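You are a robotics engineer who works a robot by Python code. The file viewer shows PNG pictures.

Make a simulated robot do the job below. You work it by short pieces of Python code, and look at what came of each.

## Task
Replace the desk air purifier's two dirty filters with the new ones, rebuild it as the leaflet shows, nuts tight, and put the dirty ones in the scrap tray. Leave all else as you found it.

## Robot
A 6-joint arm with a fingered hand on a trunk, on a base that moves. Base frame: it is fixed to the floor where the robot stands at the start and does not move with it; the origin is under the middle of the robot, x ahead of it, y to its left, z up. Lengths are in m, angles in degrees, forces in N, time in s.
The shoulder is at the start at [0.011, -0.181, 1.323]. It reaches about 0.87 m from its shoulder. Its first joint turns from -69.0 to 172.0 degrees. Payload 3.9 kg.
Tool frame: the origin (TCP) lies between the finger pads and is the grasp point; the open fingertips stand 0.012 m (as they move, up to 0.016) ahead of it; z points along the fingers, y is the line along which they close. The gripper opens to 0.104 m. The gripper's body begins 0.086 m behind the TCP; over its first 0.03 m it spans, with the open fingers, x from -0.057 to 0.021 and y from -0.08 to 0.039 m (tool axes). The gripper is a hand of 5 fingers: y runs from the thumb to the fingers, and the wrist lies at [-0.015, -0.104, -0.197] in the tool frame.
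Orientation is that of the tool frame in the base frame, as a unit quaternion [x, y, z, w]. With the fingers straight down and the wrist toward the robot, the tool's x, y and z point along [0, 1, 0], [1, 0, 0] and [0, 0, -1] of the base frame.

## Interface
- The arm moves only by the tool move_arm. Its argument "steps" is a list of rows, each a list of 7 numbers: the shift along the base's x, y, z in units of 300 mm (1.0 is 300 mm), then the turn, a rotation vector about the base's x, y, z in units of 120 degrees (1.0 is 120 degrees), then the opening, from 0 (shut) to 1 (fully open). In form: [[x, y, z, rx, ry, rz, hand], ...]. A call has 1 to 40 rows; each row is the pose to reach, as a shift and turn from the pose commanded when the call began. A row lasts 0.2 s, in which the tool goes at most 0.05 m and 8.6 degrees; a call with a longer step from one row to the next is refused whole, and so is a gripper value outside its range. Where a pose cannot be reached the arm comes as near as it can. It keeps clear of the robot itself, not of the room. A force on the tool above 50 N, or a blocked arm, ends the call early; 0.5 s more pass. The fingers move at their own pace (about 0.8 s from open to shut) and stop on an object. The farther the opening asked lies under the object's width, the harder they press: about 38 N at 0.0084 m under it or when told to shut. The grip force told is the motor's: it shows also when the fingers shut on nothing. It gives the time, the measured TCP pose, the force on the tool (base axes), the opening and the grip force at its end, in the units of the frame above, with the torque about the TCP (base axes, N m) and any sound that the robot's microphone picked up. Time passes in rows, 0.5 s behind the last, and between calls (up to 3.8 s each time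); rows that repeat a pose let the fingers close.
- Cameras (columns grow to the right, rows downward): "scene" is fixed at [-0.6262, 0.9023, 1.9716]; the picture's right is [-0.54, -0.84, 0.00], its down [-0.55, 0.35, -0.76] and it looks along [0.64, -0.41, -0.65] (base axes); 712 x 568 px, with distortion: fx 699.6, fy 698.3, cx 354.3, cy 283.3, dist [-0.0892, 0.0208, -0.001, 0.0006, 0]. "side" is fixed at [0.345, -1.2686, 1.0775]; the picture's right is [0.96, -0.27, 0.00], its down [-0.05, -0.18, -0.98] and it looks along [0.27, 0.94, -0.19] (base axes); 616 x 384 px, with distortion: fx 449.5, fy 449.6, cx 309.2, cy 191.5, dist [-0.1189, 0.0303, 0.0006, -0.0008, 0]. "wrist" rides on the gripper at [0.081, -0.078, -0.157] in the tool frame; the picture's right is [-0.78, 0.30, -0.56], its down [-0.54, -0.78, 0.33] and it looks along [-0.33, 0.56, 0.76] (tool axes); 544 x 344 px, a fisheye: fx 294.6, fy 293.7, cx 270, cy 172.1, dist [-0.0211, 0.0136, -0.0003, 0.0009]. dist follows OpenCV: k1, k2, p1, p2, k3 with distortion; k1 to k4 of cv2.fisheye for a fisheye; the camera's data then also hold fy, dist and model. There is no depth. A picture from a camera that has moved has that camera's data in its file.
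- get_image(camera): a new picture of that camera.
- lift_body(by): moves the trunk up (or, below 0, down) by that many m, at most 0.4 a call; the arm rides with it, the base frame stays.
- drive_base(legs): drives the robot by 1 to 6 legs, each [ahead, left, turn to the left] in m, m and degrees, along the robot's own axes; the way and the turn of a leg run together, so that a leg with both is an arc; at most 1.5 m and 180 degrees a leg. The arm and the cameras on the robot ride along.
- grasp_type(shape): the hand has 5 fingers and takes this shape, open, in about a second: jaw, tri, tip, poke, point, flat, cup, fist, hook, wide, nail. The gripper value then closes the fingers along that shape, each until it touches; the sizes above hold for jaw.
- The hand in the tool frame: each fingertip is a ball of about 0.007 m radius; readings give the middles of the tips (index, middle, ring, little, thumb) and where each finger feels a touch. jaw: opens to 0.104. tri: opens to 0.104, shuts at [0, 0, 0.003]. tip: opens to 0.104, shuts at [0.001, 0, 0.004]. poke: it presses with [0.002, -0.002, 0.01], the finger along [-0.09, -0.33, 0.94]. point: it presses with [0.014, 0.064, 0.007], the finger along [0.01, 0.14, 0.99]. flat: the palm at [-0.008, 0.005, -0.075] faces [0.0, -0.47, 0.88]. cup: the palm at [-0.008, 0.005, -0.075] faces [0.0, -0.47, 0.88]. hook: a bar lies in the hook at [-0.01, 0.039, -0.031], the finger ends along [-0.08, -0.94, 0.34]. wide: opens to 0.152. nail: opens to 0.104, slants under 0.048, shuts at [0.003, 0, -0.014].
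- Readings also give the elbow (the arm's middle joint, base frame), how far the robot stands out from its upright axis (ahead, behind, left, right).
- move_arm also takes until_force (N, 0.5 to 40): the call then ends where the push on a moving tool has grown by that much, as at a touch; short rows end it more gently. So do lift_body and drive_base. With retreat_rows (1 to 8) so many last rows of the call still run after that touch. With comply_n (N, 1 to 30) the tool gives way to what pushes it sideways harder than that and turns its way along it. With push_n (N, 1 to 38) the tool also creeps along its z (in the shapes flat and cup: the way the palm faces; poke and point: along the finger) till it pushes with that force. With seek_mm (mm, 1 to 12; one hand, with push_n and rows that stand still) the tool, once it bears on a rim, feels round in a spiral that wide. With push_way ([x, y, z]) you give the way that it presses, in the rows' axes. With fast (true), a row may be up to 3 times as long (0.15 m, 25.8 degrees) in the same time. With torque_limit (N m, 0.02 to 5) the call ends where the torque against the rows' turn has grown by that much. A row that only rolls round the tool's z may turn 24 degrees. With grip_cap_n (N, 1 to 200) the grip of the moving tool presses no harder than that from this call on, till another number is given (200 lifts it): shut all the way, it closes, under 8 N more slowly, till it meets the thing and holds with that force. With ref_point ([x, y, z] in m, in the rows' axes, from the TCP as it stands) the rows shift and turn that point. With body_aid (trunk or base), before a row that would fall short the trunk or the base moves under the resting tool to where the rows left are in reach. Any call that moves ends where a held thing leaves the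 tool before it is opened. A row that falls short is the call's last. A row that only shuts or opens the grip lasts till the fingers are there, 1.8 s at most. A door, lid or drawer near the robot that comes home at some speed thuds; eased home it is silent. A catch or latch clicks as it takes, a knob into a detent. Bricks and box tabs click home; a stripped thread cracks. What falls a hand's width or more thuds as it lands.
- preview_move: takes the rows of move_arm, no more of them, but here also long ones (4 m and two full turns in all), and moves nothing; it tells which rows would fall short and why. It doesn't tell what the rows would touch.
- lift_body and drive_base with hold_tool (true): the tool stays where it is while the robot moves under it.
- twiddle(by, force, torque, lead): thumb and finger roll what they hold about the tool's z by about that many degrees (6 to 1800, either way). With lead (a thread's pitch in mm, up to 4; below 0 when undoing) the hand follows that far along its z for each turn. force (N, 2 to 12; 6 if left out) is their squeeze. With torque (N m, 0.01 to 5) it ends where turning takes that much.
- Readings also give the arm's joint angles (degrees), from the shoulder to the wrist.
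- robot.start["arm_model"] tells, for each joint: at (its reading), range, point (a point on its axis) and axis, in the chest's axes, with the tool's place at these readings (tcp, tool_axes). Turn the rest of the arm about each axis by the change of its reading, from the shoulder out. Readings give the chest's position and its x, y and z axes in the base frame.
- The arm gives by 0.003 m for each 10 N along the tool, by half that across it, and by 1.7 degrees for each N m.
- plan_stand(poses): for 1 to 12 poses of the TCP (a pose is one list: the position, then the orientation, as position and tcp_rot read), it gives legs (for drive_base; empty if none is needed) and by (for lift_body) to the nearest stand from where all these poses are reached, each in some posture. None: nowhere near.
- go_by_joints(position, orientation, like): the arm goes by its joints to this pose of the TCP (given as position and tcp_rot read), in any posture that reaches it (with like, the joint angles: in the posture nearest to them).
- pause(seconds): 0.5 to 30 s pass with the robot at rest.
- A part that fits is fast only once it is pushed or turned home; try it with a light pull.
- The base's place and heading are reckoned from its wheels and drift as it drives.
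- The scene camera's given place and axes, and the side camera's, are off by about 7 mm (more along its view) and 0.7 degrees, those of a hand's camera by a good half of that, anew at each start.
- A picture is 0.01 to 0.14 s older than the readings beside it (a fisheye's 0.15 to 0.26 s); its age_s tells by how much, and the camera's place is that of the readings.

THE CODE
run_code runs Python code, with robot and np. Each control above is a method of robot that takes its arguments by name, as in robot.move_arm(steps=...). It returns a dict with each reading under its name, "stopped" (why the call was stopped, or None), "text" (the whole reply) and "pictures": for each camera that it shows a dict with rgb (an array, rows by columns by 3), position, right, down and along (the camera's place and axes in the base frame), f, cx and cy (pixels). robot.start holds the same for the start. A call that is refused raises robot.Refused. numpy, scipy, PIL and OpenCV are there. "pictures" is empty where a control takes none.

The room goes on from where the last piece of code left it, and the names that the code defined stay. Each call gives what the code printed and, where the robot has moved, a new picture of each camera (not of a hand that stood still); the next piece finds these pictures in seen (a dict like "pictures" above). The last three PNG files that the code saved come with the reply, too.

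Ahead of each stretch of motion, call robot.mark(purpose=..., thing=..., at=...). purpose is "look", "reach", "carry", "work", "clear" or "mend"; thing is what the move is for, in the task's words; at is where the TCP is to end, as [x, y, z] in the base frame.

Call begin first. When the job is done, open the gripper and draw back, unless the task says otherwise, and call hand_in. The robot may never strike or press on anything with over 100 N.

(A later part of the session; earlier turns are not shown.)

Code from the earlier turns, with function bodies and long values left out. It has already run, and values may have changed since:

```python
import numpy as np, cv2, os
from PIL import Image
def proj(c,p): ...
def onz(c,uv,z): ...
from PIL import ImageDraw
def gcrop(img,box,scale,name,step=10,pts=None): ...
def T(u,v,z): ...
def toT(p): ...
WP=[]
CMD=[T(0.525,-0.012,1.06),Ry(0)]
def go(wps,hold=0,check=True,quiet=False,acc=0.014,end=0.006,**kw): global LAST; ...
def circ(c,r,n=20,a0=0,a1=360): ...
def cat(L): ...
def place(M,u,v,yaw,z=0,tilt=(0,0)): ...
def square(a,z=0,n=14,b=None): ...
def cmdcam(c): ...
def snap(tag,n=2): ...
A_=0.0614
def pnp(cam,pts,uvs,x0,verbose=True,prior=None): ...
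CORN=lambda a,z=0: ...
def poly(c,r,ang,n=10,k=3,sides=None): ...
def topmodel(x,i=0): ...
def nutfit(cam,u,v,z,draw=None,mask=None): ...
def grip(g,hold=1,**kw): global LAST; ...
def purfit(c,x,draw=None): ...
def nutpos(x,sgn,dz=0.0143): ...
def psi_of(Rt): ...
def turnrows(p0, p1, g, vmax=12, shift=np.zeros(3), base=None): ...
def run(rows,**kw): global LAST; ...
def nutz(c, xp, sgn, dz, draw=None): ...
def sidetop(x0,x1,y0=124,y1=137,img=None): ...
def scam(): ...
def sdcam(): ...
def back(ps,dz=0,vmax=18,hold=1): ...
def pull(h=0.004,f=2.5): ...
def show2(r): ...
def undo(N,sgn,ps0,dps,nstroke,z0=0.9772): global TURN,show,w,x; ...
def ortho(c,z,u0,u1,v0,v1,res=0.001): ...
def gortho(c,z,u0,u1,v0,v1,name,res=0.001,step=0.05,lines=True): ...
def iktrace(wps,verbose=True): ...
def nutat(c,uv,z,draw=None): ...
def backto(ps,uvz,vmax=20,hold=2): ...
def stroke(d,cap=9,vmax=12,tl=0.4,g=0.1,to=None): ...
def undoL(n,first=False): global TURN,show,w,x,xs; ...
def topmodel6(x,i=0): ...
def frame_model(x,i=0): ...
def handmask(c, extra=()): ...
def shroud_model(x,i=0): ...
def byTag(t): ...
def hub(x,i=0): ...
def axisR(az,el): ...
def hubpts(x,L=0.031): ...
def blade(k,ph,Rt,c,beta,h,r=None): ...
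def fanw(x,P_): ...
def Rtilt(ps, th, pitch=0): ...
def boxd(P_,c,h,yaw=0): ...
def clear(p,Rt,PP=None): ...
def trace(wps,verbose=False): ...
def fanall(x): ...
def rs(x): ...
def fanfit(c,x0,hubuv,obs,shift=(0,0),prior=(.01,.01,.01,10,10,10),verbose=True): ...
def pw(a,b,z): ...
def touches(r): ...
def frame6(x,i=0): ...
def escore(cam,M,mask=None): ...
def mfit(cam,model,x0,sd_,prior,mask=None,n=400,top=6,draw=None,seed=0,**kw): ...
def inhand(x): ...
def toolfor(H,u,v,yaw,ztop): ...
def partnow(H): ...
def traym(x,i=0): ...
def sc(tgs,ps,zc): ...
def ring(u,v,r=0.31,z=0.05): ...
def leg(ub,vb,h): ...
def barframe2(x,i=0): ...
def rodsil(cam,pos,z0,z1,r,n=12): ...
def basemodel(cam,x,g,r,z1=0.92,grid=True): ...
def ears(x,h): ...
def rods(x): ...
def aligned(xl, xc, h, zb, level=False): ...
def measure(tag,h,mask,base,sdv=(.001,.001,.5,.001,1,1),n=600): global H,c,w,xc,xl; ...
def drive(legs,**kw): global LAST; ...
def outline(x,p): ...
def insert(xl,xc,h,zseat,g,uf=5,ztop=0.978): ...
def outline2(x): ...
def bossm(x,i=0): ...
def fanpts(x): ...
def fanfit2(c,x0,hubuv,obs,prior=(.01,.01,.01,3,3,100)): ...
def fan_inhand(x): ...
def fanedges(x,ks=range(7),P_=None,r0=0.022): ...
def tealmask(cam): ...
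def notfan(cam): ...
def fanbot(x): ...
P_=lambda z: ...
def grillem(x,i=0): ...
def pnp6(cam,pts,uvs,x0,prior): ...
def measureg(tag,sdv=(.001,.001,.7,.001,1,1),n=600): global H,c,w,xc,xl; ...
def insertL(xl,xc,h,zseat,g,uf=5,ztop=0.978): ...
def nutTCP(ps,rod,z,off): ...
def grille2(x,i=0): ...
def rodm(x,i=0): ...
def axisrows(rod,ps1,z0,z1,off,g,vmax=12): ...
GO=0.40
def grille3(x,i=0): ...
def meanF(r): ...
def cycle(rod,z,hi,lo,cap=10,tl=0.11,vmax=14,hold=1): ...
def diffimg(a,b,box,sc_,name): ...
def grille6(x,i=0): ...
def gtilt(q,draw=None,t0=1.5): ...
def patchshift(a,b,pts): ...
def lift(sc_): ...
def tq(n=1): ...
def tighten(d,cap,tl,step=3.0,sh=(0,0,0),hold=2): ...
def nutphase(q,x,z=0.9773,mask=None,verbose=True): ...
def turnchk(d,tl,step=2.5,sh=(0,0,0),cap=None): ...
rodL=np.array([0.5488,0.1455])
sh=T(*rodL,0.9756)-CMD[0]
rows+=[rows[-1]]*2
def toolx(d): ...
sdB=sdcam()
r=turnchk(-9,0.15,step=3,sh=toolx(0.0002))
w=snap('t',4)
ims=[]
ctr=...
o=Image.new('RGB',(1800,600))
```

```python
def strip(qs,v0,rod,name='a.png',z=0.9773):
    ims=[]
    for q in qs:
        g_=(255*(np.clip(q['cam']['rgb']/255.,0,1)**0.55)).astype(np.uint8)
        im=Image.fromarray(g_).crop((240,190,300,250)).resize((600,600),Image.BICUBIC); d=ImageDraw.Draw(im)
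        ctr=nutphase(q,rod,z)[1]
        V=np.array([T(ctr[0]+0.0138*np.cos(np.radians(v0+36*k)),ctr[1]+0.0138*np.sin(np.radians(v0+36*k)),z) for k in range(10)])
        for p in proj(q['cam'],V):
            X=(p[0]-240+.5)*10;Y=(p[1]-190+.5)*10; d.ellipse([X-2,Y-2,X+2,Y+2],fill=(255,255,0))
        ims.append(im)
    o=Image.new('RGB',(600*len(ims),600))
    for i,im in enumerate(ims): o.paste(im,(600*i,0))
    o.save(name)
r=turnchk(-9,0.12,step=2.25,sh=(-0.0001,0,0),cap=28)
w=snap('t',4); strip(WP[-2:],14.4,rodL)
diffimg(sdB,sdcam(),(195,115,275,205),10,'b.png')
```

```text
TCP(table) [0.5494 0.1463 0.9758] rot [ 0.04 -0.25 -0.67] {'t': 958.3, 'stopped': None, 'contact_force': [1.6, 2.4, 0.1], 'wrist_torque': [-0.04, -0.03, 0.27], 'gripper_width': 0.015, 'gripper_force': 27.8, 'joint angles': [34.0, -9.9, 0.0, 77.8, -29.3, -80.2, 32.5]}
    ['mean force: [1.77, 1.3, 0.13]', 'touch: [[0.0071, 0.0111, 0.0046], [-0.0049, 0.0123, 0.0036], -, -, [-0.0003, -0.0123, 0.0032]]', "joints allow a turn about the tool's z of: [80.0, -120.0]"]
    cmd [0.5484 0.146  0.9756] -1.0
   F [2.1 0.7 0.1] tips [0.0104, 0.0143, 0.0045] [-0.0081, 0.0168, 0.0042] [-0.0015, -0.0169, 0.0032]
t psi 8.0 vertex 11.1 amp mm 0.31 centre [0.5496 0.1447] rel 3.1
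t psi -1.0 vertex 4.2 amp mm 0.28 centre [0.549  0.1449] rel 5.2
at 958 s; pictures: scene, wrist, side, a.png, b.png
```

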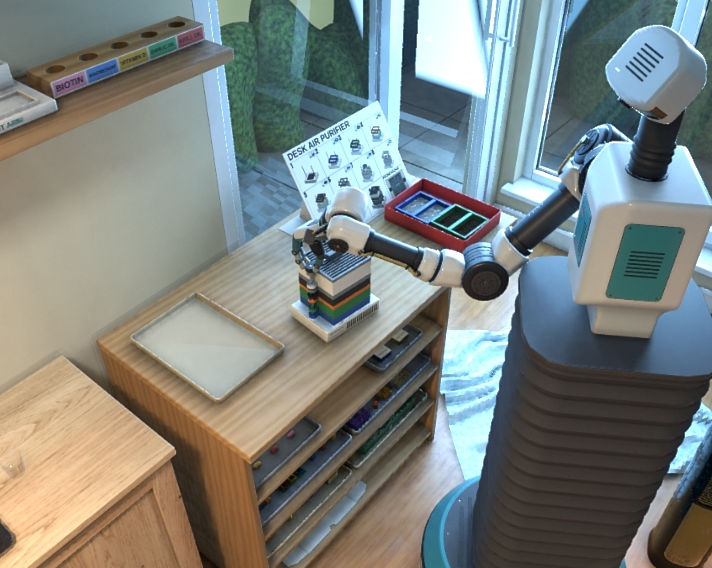

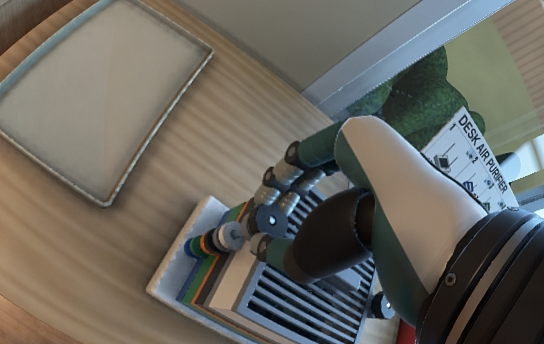

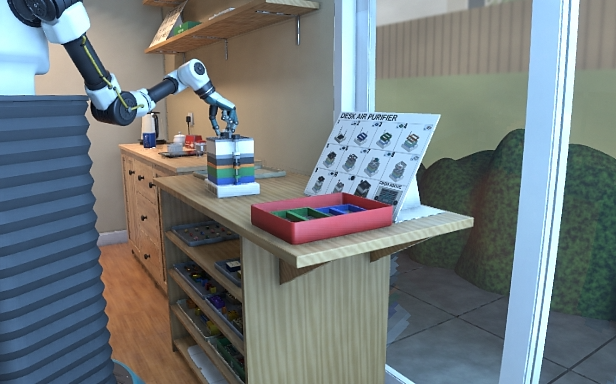

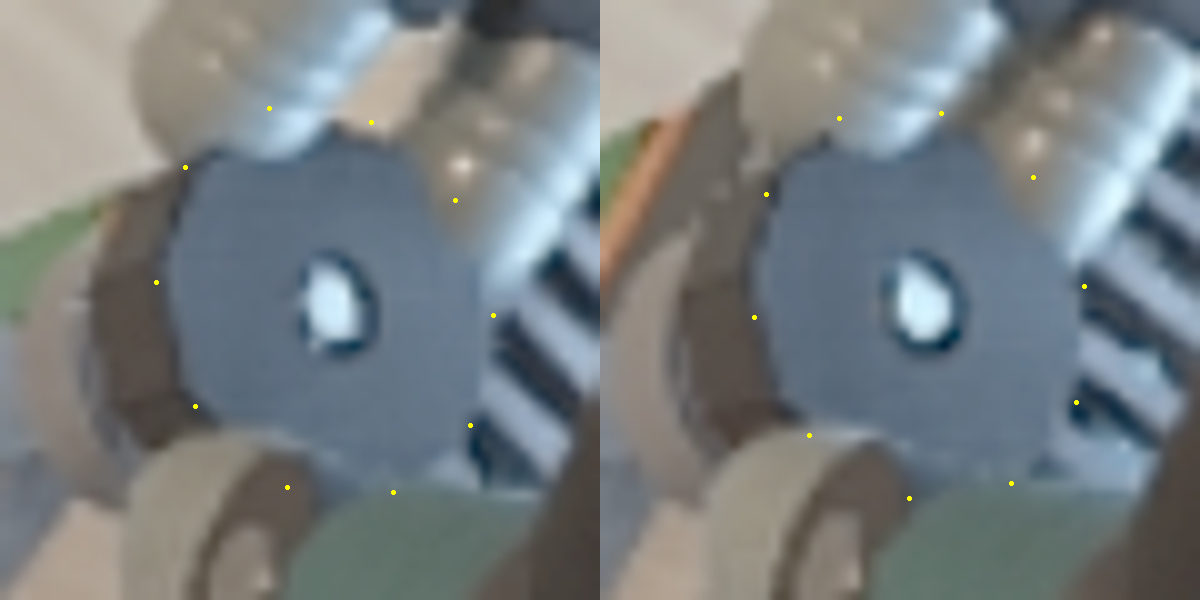

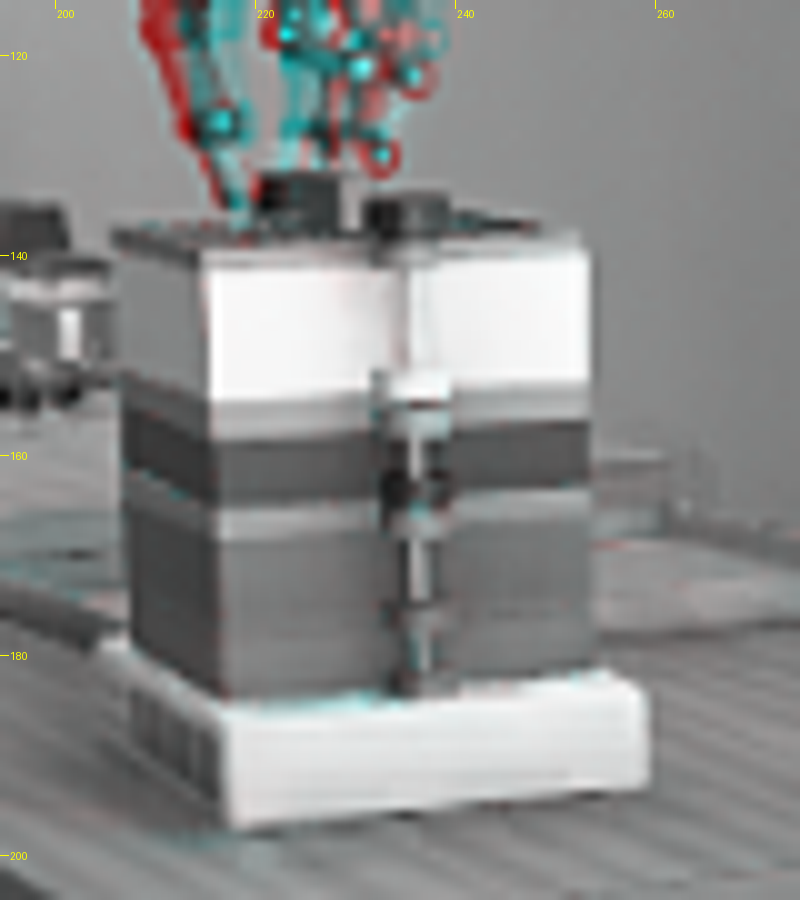

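```python
r=turnchk(-27,0.09,step=2.5,sh=(0.0001,0.0001,0),cap=29)
w=snap('t',4); strip(WP[-2:],4.2,rodL)
diffimg(sdB,sdcam(),(195,115,275,205),10,'b.png')
```

```text
TCP(table) [0.5485 0.1461 0.9739] rot [  0.04  -0.25 -11.11] {'t': 960.0, 'stopped': 'stopped in row 7: the torque grew by the amount asked; the commanded pose is now the measured one', 'contact_force': [0.4, 0.4, -0.6], 'wrist_torque': [0.01, -0.02, 0.36], 'gripper_width': 0.0165, 'gripper_force': 28.9, 'joint angles': [35.8, -11.3, 0.0, 73.0, -36.0, -81.9, 43.8]}
    ['touch: [[0.006, 0.0118, 0.0032], [-0.0087, 0.0129, 0.0035], -, -, [0.0016, -0.0125, 0.0022]]', "joints allow a turn about the tool's z of: [60.0, -130.0]", 'stopped in row 7: the torque grew by the amount asked; the commanded pose is now the measured one']
    cmd [0.5482 0.147  0.9754] -11.1
   F [ 0.5  0.3 -0.6] tips [0.008, 0.0137, 0.0031] [-0.0103, 0.0162, 0.004] [0.0021, -0.0167, 0.002]
t psi -1.0 vertex 4.2 amp mm 0.28 centre [0.549  0.1449] rel 5.2
t psi -11.1 vertex 29.0 amp mm 0.55 centre [0.5491 0.1447] rel 4.2
at 960 s; pictures: scene, wrist, side, a.png, b.png
```

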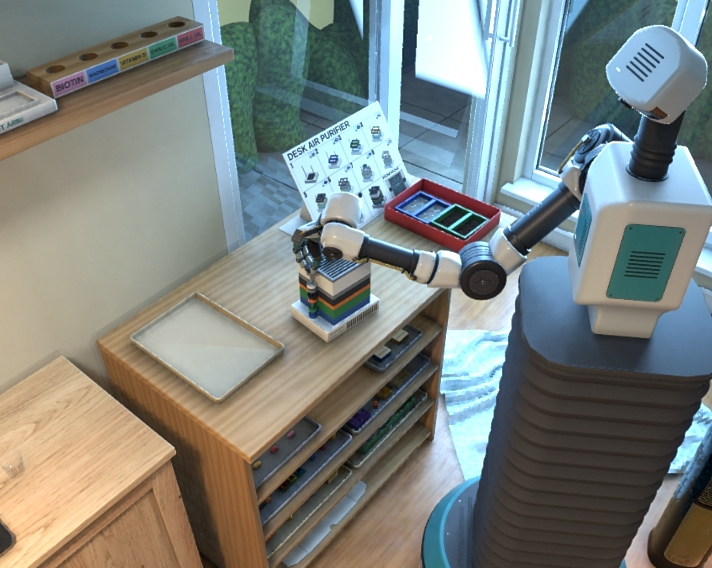

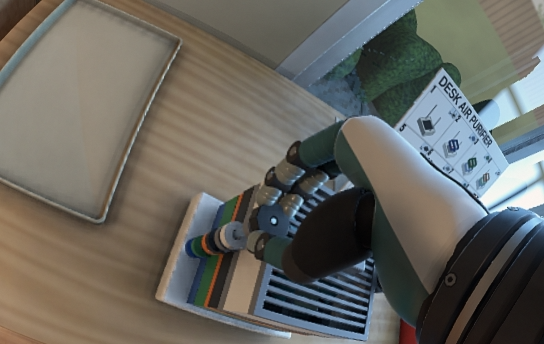

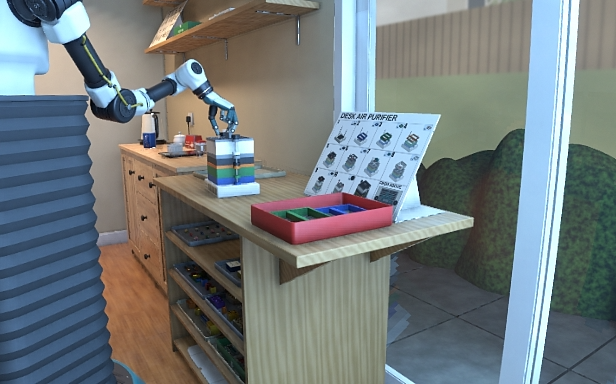

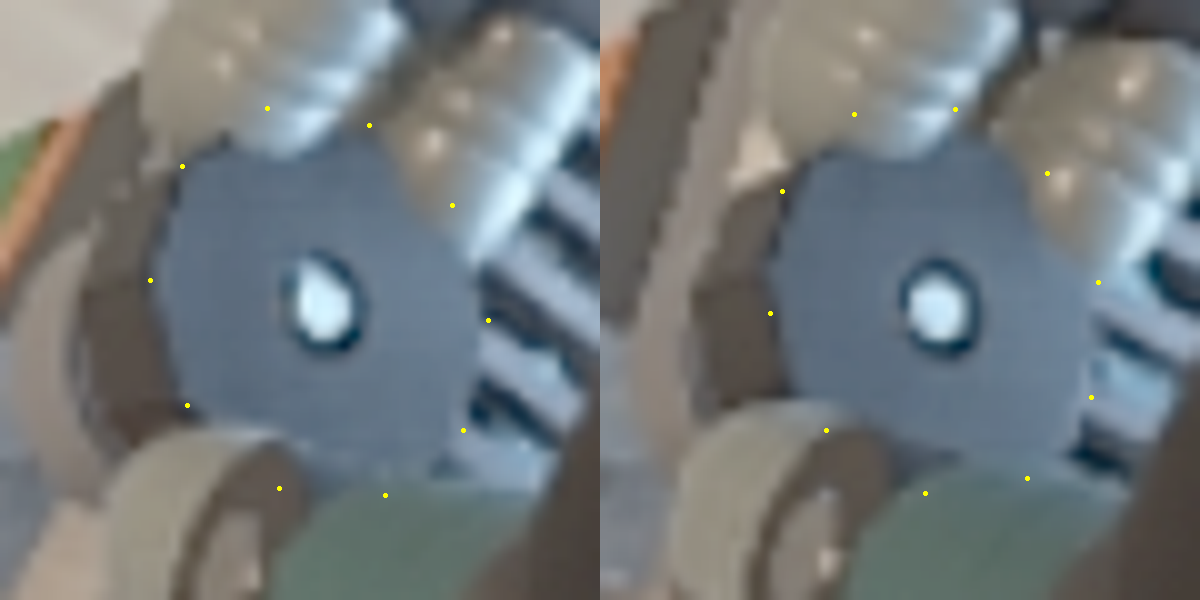

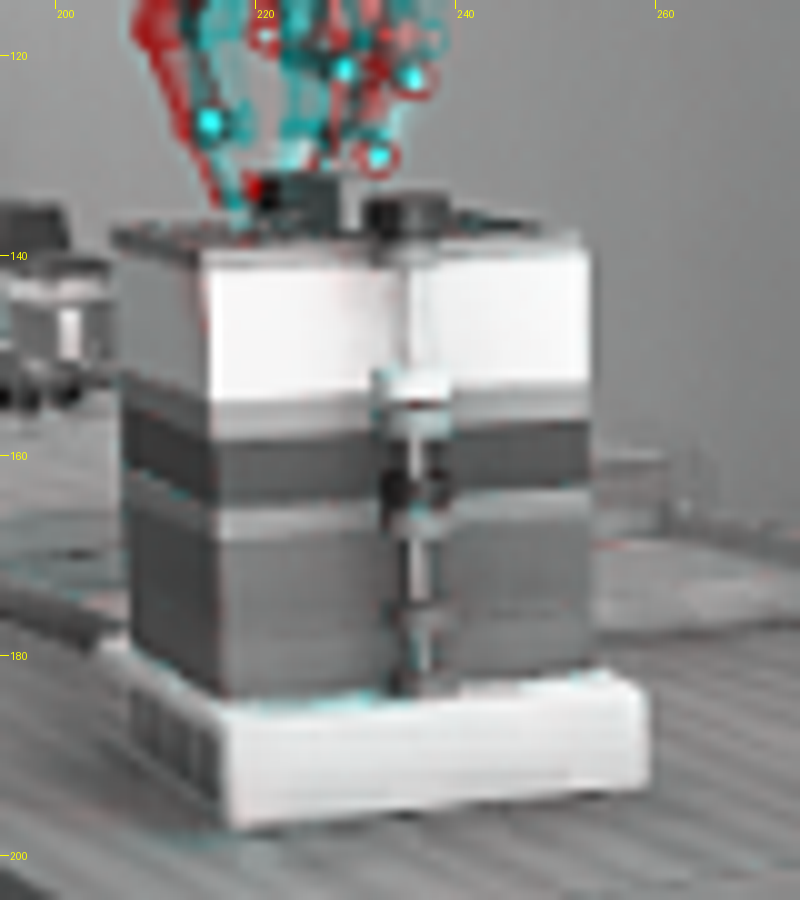

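```python
q=WP[-3]; print(q['tag'],psi_of(q['cmdR']))
gcrop(q['cam']['rgb'],(350,295,410,344),12,'a.png',step=10,pts=proj(q['cam'],np.array([T(0.5308,0.0008,0.978)])))
s2=scam()
def basem(x,i=0): return place(cat([square(A_)]),x[0],x[1],x[2],0.9637)
print(toT(onz(q['cam'],(381.5,326),0.978)[0]))
p0=toT(CMD[0])
w1=[((p0[0],p0[1],1.0),-8,0.42,0.015,0.01),((0.541,0.075,1.01),45,0.42,0.045,0.03),((0.531,0.004,1.003),92,0.42,0.045,0.006),((0.531,0.001,0.9772),94,0.42,0.008)]
o=trace(w1,True)
```

```text
t 7.999999999999992
[0.5307 0.0011 0.978 ]
[0.548 0.147 0.988] [ 36. -11.  75. -34. -83.  41.] 0.121 rodL 0.049
[0.548 0.145 1.   ] [ 37. -10.  78. -32. -85.  37.] 0.124 rodL 0.061
[0.547 0.137 1.001] [ 35.  -9.  81. -27. -85.  30.] 0.128 pur 0.065
[0.546 0.127 1.003] [ 33.  -6.  86. -21. -85.  22.] 0.128 pur 0.066
[0.545 0.116 1.004] [ 32.  -3.  90. -14. -86.  15.] 0.126 pur 0.068
[0.544 0.106 1.006] [ 31.   0.  93.  -6. -87.   8.] 0.123 pur 0.069
[0.543 0.096 1.007] [ 30.   4.  95.   3. -88.   2.] 0.119 pur 0.071
[0.542 0.085 1.009] [ 29.   8.  97.  11. -89.  -3.] 0.115 pur 0.072
[0.541 0.075 1.01 ] [ 29.  12.  98.  20. -90.  -9.] 0.112 pur 0.073
[0.539 0.064 1.009] [ 28.  16.  99.  29. -91. -14.] 0.109 pur 0.072
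[0.538 0.052 1.008] [ 28.  20.  98.  37. -91. -20.] 0.106 pur 0.071
[0.536 0.041 1.007] [ 28.  24.  97.  45. -92. -26.] 0.103 rodR 0.07
[0.535 0.029 1.005] [ 29.  27.  95.  52. -93. -33.] 0.1 rodR 0.069
[0.533 0.018 1.004] [ 30.  29.  93.  58. -95. -40.] 0.097 pur 0.068
[0.532 0.009 1.004] [ 31.  31.  91.  61. -97. -46.] 0.093 rodR 0.065
[0.531 0.004 1.001] [ 31.  31.  89.  63. -98. -50.] 0.092 rodR 0.062
[0.531 0.003 0.993] [ 31.  31.  88.  63. -98. -52.] 0.091 rodR 0.054
[0.531 0.002 0.985] [ 31.  31.  87.  63. -98. -53.] 0.091 rodR 0.047
[0.531 0.001 0.977] [ 30.  31.  86.  63. -97. -55.] 0.091 pur 0.041
ik: rows 19 err 0.0000 s 0.091 dq 9 q2 -11..31 {'rodL': 0.049, 'rodR': 0.041, 'pur': 0.041, 'table': 0.221, 'R3': 0.23, 'tray': 0.281, 'leaf': 0.272}
at 960 s; pictures: a.png
```

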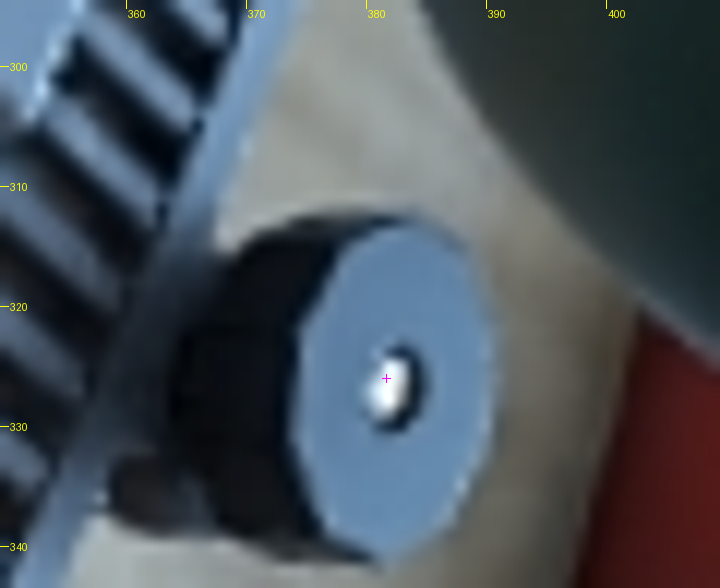

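```python
robot.mark(purpose="clear",thing="left nut",at=[float(v) for v in T(p0[0],p0[1],0.998)])
r=go([((p0[0],p0[1]-0.001,p0[2]+0.0003),CMD[1],0.40,0.004,0.0003),((p0[0],p0[1]-0.001,0.998),-10,0.40,0.012)],end=0.008,grip_cap_n=13); assert r['stopped'] is None
w=snap('L done',3)
robot.mark(purpose="reach",thing="right nut",at=[float(v) for v in T(0.5306,0.0003,0.9768)])
w1=[((0.543,0.09,1.01),35,0.40,0.045,0.03),((0.5306,0.003,1.003),92,0.40,0.045,0.006),((0.5306,0.0003,0.9768),94,0.40,0.008)]
r=go(w1,hold=2,end=0.003); print(touches(r),meanF(r))
w=snap('R again',5); a_,ctr=nutphase(w,[0.5306,0.0003],0.9775); a_,ctr=nutphase(w,ctr,0.9775)
strip([w],a_,ctr,z=0.9775)
```

```text
TCP(table) [0.549  0.1464 0.9977] rot [  0.07  -0.09 -10.71] {'t': 962.0, 'stopped': None, 'contact_force': [0.1, -0.7, 0.3], 'wrist_torque': [0.0, 0.02, -0.01], 'gripper_width': 0.0427, 'gripper_force': 0.2, 'joint angles': [37.4, -11.5, 0.0, 75.1, -35.6, -85.1, 41.7]}
    ["joints allow a turn about the tool's z of: [70.0, -140.0]"]
    cmd [0.5482 0.146  0.998 ] rows 5
TCP(table) [0.53   0.0009 0.9768] rot [ 0.28  0.05 93.13] {'t': 966.0, 'stopped': None, 'contact_force': [-0.2, -0.7, 0.4], 'wrist_torque': [-0.02, -0.01, 0.01], 'gripper_width': 0.0427, 'gripper_force': 0.0, 'joint angles': [29.8, 30.2, 0.0, 87.3, 62.2, -97.0, -52.9]}
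    ['mean force: [0.17, 0.08, 0.23]', "joints allow a turn about the tool's z of: [170.0, -30.0]"]
    cmd [0.5306 0.0003 0.9768] rows 20
[] [0.1862 0.0249 0.23  ]
R again psi 94.0 vertex 20.8 amp mm 0.23 centre [0.5318 0.0004] rel 34.8
R again psi 94.0 vertex 21.1 amp mm 0.19 centre [0.532  0.0002] rel 35.1
R again psi 94.0 vertex 20.5 amp mm 0.17 centre [0.532  0.0002] rel 34.5
at 966 s; pictures: scene, wrist, side, a.png
```

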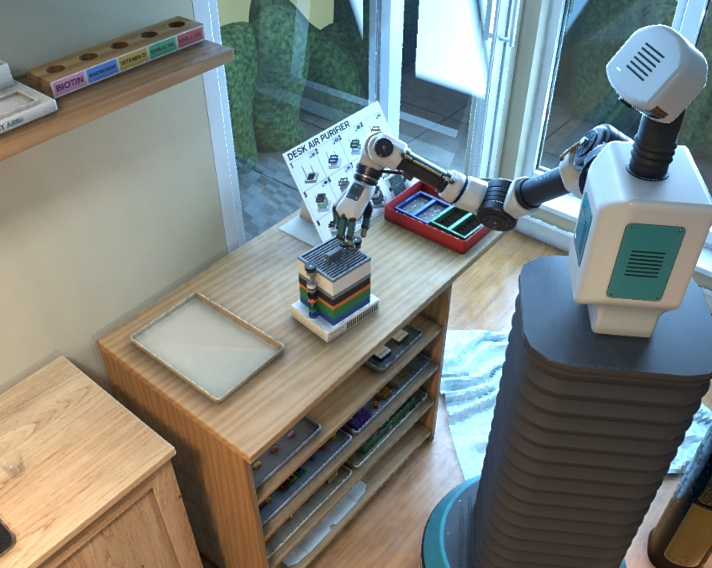

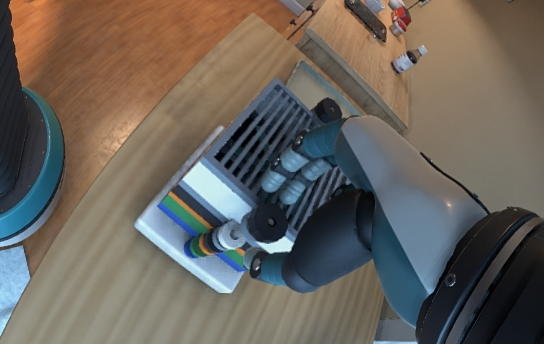

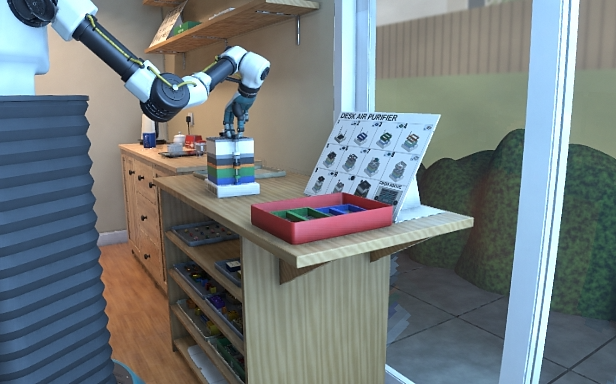

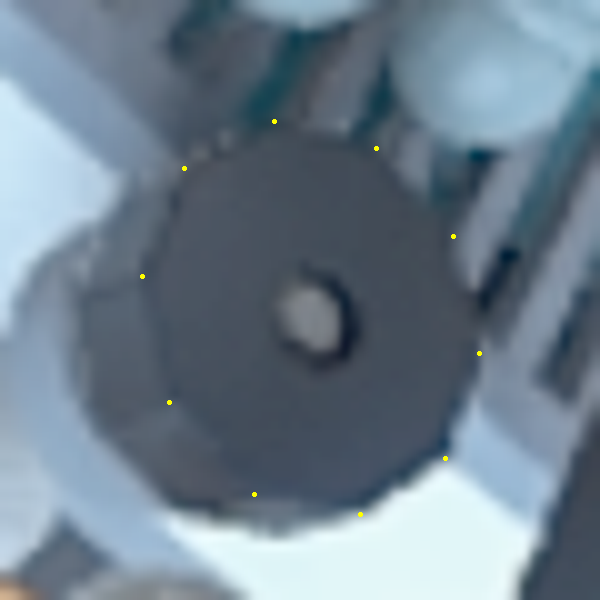

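```python
rodR=np.array([0.5316,0.0005])
robot.mark(purpose="work",thing="right nut",at=[float(v) for v in T(*rodR,0.9760)])
sB=scam(); sdB=sdcam()
sh=T(*rodR,0.9762)-CMD[0]
rows=turnrows(0,77-94,0.36,10,sh); rows+=[rows[-1][:6]+[0.05]]*2
r=run(rows,grip_cap_n=17); print(meanF(r),r['fingertips'])
assert r['stopped'] is None and np.linalg.norm(meanF(r)[:2])<4.5
tr=turnrows(0,-125,0.05,6.5)
for rw in tr: rw[2]=rw[5]*120/360*0.001/0.3
r=run(tr+[tr[-1]]*2,torque_limit=0.16); print(meanF(r),r['fingertips'])
w=snap('t',4); strip([w],20.8,rodR)
diffimg(sdB,sdcam(),(195,115,275,205),10,'b.png')
```

```text
TCP(table) [0.5314 0.0002 0.9751] rot [ 0.27  0.05 76.41] {'t': 968.7, 'stopped': None, 'contact_force': [0.6, 0.3, -0.2], 'wrist_torque': [0.04, 0.02, 0.0], 'gripper_width': 0.0146, 'gripper_force': 17.2, 'joint angles': [24.3, 30.8, 0.0, 95.0, 55.7, -89.1, -35.8]}
    ['mean force: [0.72, 0.27, 0.13]', 'touch: [[0.0089, 0.0108, 0.0056], [-0.0067, 0.0101, 0.0044], -, -, [0.0001, -0.0151, 0.0026]]', "joints allow a turn about the tool's z of: [150.0, -40.0]"]
    cmd [0.5316 0.0005 0.9762] 77.0
[0.7679 0.0397 0.13  ] [[0.0093, 0.0145, 0.0052], [-0.0102, 0.0138, 0.004], [-0.0253, -0.0073, -0.0618], [-0.0361, -0.0068, -0.0678], [-0.001, -0.0193, 0.0025]]
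TCP(table) [ 0.5312 -0.0011  0.9761] rot [  0.04  -0.26 -48.37] {'t': 975.3, 'stopped': None, 'contact_force': [1.5, -3.3, 2.4], 'wrist_torque': [0.0, -0.02, 0.1], 'gripper_width': 0.0147, 'gripper_force': 17.0, 'joint angles': [29.7, -0.9, 0.0, 83.1, -38.6, -102.1, 68.6]}
    ['mean force: [1.52, -1.83, 2.54]', 'touch: [[0.0065, 0.0111, 0.0053], [-0.0058, 0.0092, 0.0036], -, -, [0.0011, -0.014, 0.0031]]', "joints allow a turn about the tool's z of: [30.0, -170.0]"]
    cmd [0.5316 0.0005 0.9759] -48.0
[ 0.8955 -2.2039  2.54  ] [[0.0079, 0.0163, 0.0049], [-0.0082, 0.0136, 0.0033], [-0.0252, -0.0039, -0.0658], [-0.0367, -0.005, -0.07], [-0.0003, -0.0185, 0.0032]]
t psi -48.0 vertex 8.1 amp mm 0.2 centre [0.5316 0.0017] rel 20.1
at 975 s; pictures: scene, wrist, side, a.png, b.png
```

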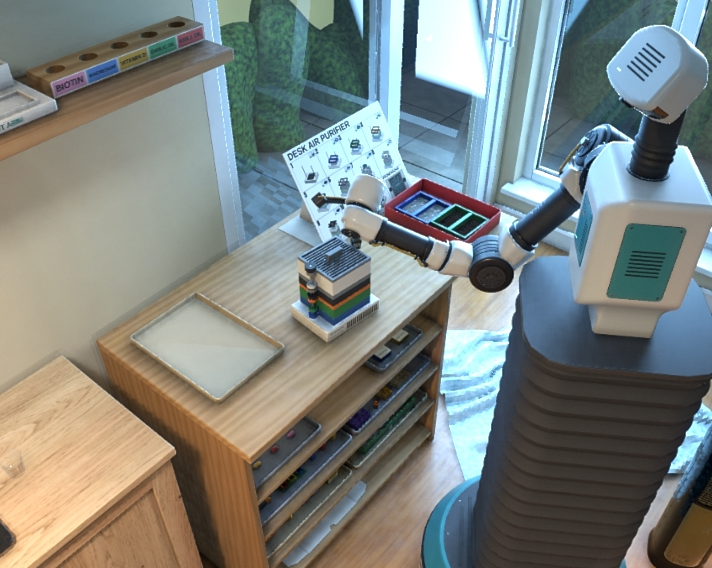

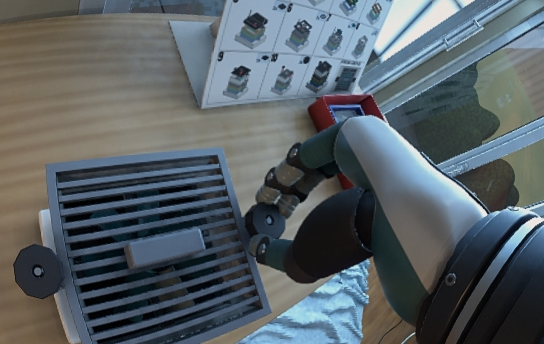

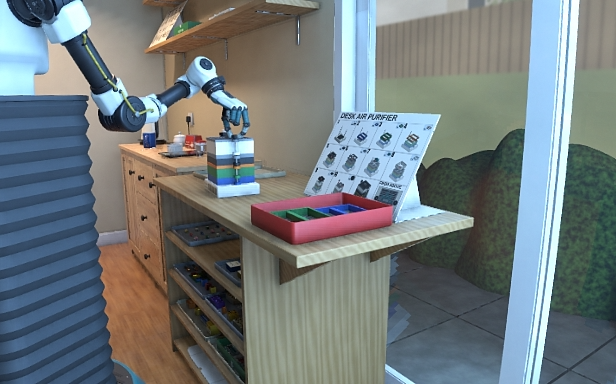

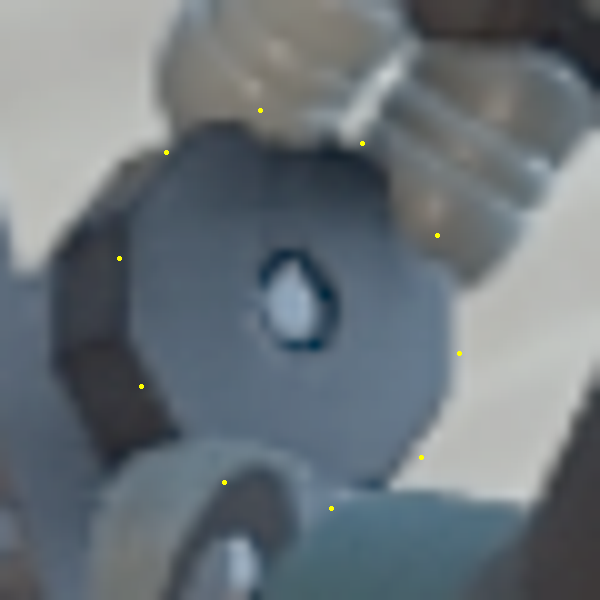

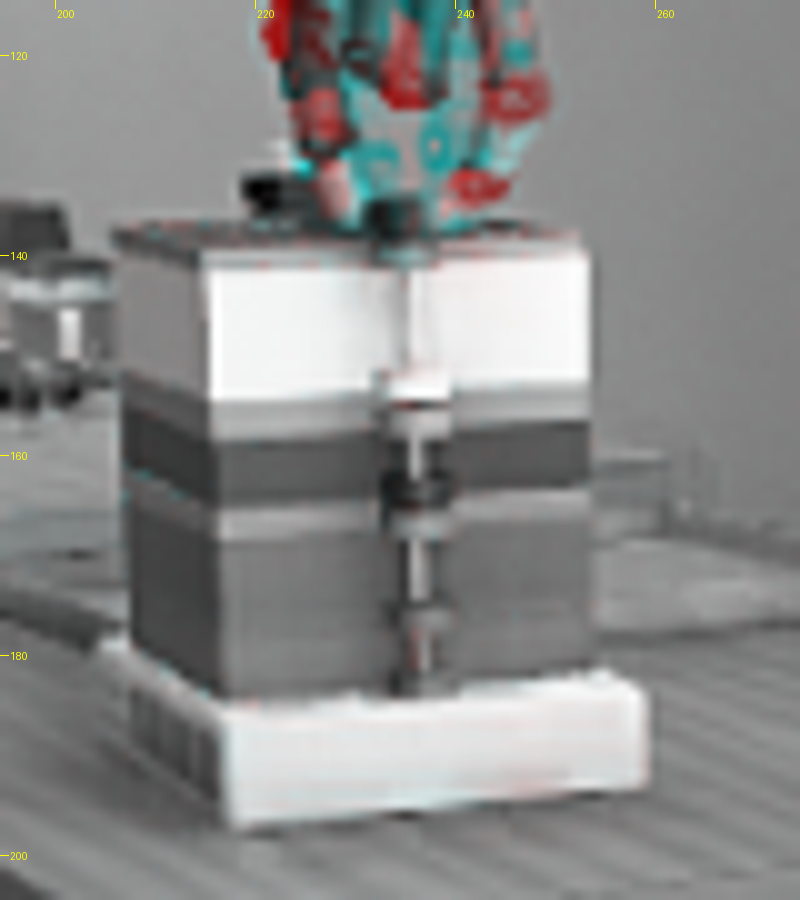

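```python
sh=T(*rodR,0.9758)-CMD[0]
rows=[[0,0,0,0,0,0,GO]]+turnrows(0,63-psi_of(CMD[1]),GO,20,sh); rows+=[rows[-1]]*2
r=run(rows); assert r['stopped'] is None
w=snap('t2',5); a_,ctr=nutphase(w,rodR,0.977); a_,ctr=nutphase(w,ctr,0.977); print(touches(r))
r=run([[0,0,0,0,0,0,0.0]]*3,grip_cap_n=23); print(meanF(r),r['fingertips'])
assert np.linalg.norm(meanF(r)[:2])<4.5
r=turnchk(-75,0.22,step=4,sh=(-0.0002,0.0002,0))
w=snap('t',4); strip(WP[-2:],a_,rodR,z=0.977)
diffimg(sdB,sdcam(),(195,115,275,205),10,'b.png')
```

```text
TCP(table) [ 0.5324 -0.0001  0.9755] rot [ 0.    0.   62.42] {'t': 978.5, 'stopped': None, 'contact_force': [0.2, 0.2, -1.2], 'wrist_torque': [-0.02, 0.01, 0.01], 'gripper_width': 0.0425, 'gripper_force': 0.1, 'joint angles': [20.3, 29.5, 0.0, 100.5, 46.5, -84.9, -21.6]}
    ['mean force: [-0.53, -0.05, -0.3]', "joints allow a turn about the tool's z of: [140.0, -60.0]"]
    cmd [0.5316 0.0005 0.9758] 63.0
t2 psi 63.0 vertex 4.7 amp mm 0.18 centre [0.5312 0.0004] rel 13.7
t2 psi 63.0 vertex 5.3 amp mm 0.18 centre [0.5312 0.0004] rel 14.3
[]
TCP(table) [ 0.532  -0.0012  0.9758] rot [ 0.07 -0.1  62.07] {'t': 980.6, 'stopped': None, 'contact_force': [2.1, -2.1, -0.1], 'wrist_torque': [0.03, -0.02, -0.08], 'gripper_width': 0.0171, 'gripper_force': 23.5, 'joint angles': [20.2, 29.5, 0.0, 100.6, 46.4, -84.7, -21.3]}
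    ['mean force: [0.08, -0.11, 0.09]', 'touch: [[0.0068, 0.0124, 0.0041], [-0.0058, 0.0136, 0.0043], -, -, [0.0003, -0.0131, 0.0033]]', "joints allow a turn about the tool's z of: [140.0, -60.0]"]
    cmd [0.5316 0.0005 0.9758] 63.0
[ 0.043 -0.129  0.09 ] [[0.0099, 0.0146, 0.0044], [-0.0078, 0.0165, 0.0041], [-0.0245, -0.0074, -0.0636], [-0.0359, -0.007, -0.0679], [0.0014, -0.0163, 0.0024]]
TCP(table) [0.5321 0.0015 0.9747] rot [  0.23  -0.12 -12.09] {'t': 987.8, 'stopped': None, 'contact_force': [-0.7, 0.8, 0.5], 'wrist_torque': [0.0, -0.03, 0.15], 'gripper_width': 0.0165, 'gripper_force': 23.3, 'joint angles': [21.5, 4.7, 0.0, 98.5, -19.9, -91.2, 37.8]}
    ['mean force: [0.01, 0.46, 0.3]', 'touch: [[0.0066, 0.0116, 0.0039], [-0.0079, 0.0118, 0.0025], -, -, [0.0007, -0.0126, 0.003]]', "joints allow a turn about the tool's z of: [60.0, -130.0]"]
    cmd [0.5314 0.0007 0.9758] -12.0
   F [0.1 0.4 0.3] tips [0.0082, 0.0155, 0.0043] [-0.0104, 0.0152, 0.0034] [-0.0001, -0.0184, 0.0032]
t2 psi 63.0 vertex 4.7 amp mm 0.18 centre [0.5312 0.0004] rel 13.7
t psi -12.0 vertex 8.6 amp mm 0.23 centre [0.5317 0.0001] rel 20.6
at 988 s; pictures: scene, wrist, side, a.png, b.png
```

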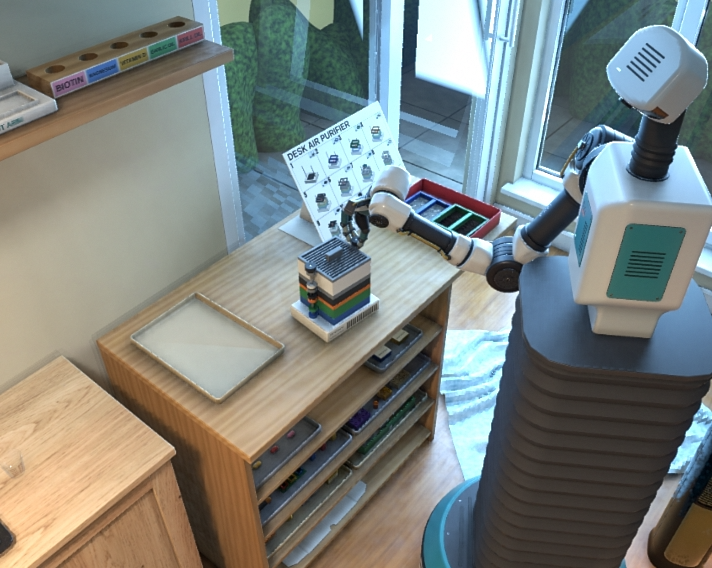

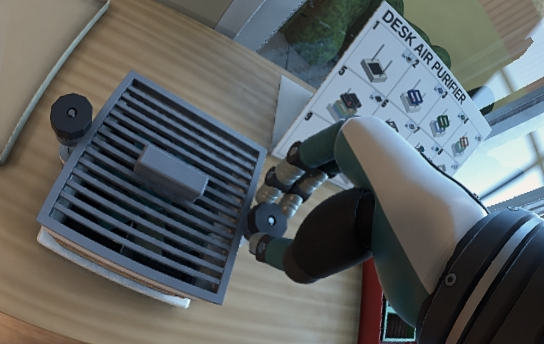

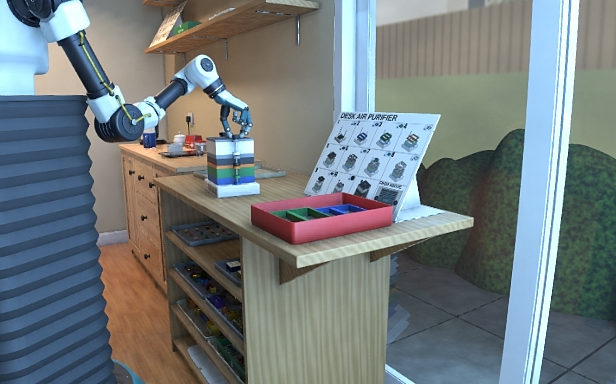

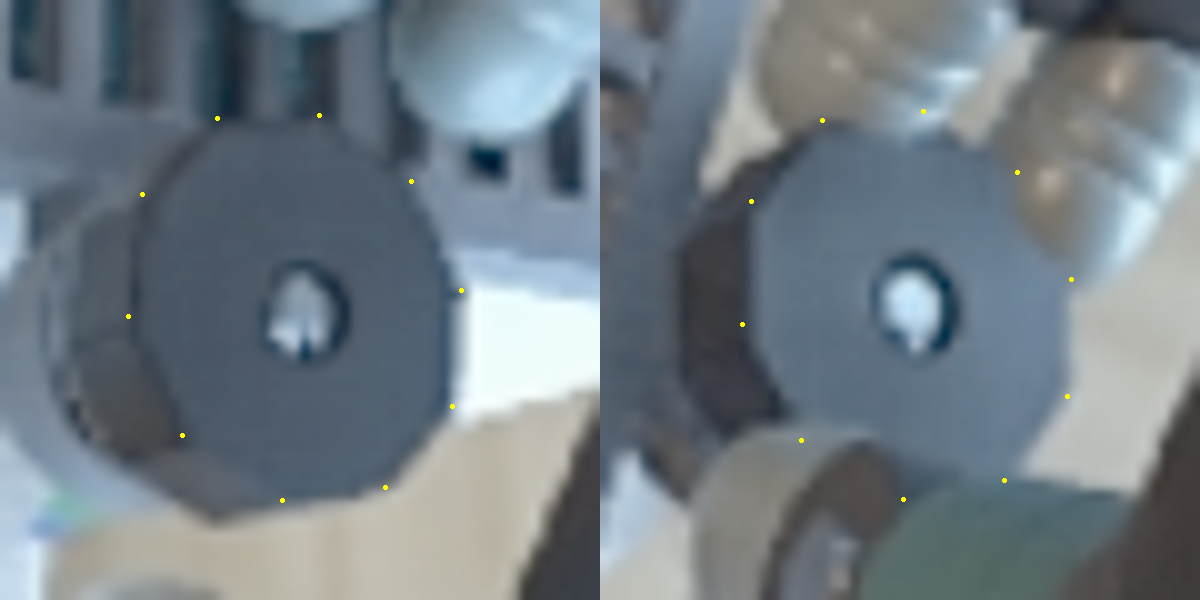

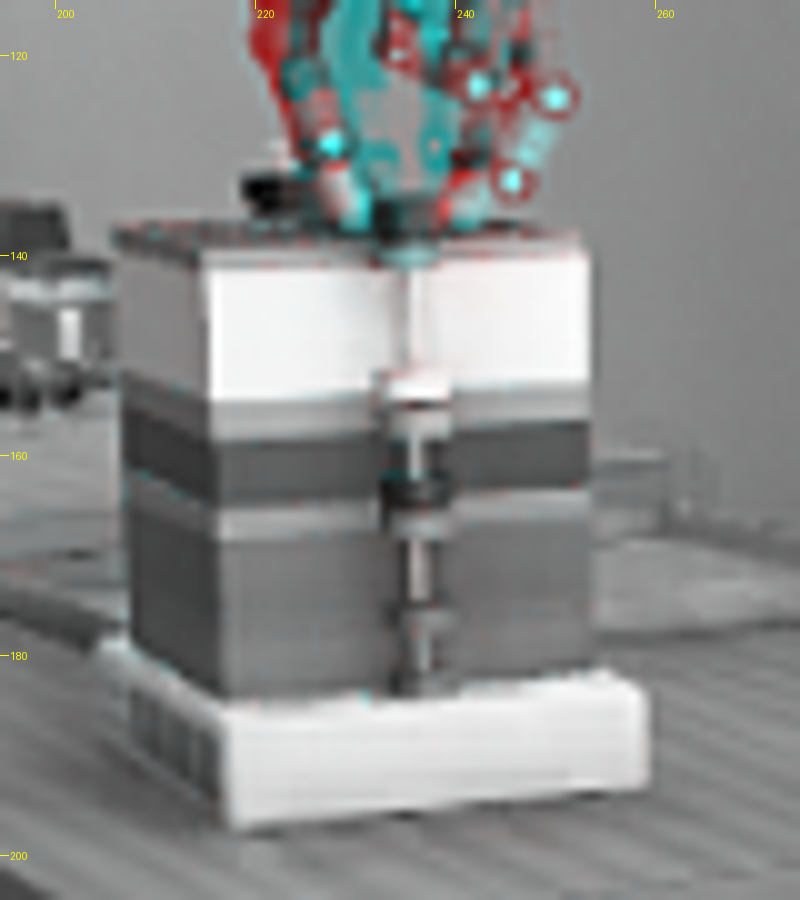

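```python
r=turnchk(-38,0.17,step=3.5,cap=26)
w=snap('t',4); strip(WP[-2:],8.6,rodR,z=0.977)
diffimg(sdB,sdcam(),(195,115,275,205),10,'b.png')
```

```text
TCP(table) [ 0.5307 -0.0007  0.9752] rot [ -0.1   -0.07 -50.37] {'t': 991.3, 'stopped': None, 'contact_force': [0.2, -2.7, -0.4], 'wrist_torque': [0.01, -0.06, 0.26], 'gripper_width': 0.0164, 'gripper_force': 25.6, 'joint angles': [30.3, -1.1, 0.0, 82.0, -39.1, -102.9, 70.3]}
    ['mean force: [0.42, -3.43, 0.03]', 'touch: [[0.0051, 0.0118, 0.0036], [-0.0055, 0.011, 0.0032], -, -, [-0.001, -0.0122, 0.0018]]', "joints allow a turn about the tool's z of: [30.0, -170.0]"]
    cmd [0.5314 0.0007 0.9758] -50.0
   F [-0.6 -3.4  0. ] tips [0.0061, 0.0158, 0.0038] [-0.0087, 0.0136, 0.0033] [-0.0019, -0.017, 0.0021]
t psi -12.0 vertex 8.6 amp mm 0.23 centre [0.5317 0.0001] rel 20.6
t psi -50.0 vertex 23.7 amp mm 0.23 centre [0.5318 0.0013] rel 1.7
at 991 s; pictures: scene, wrist, side, a.png, b.png
```

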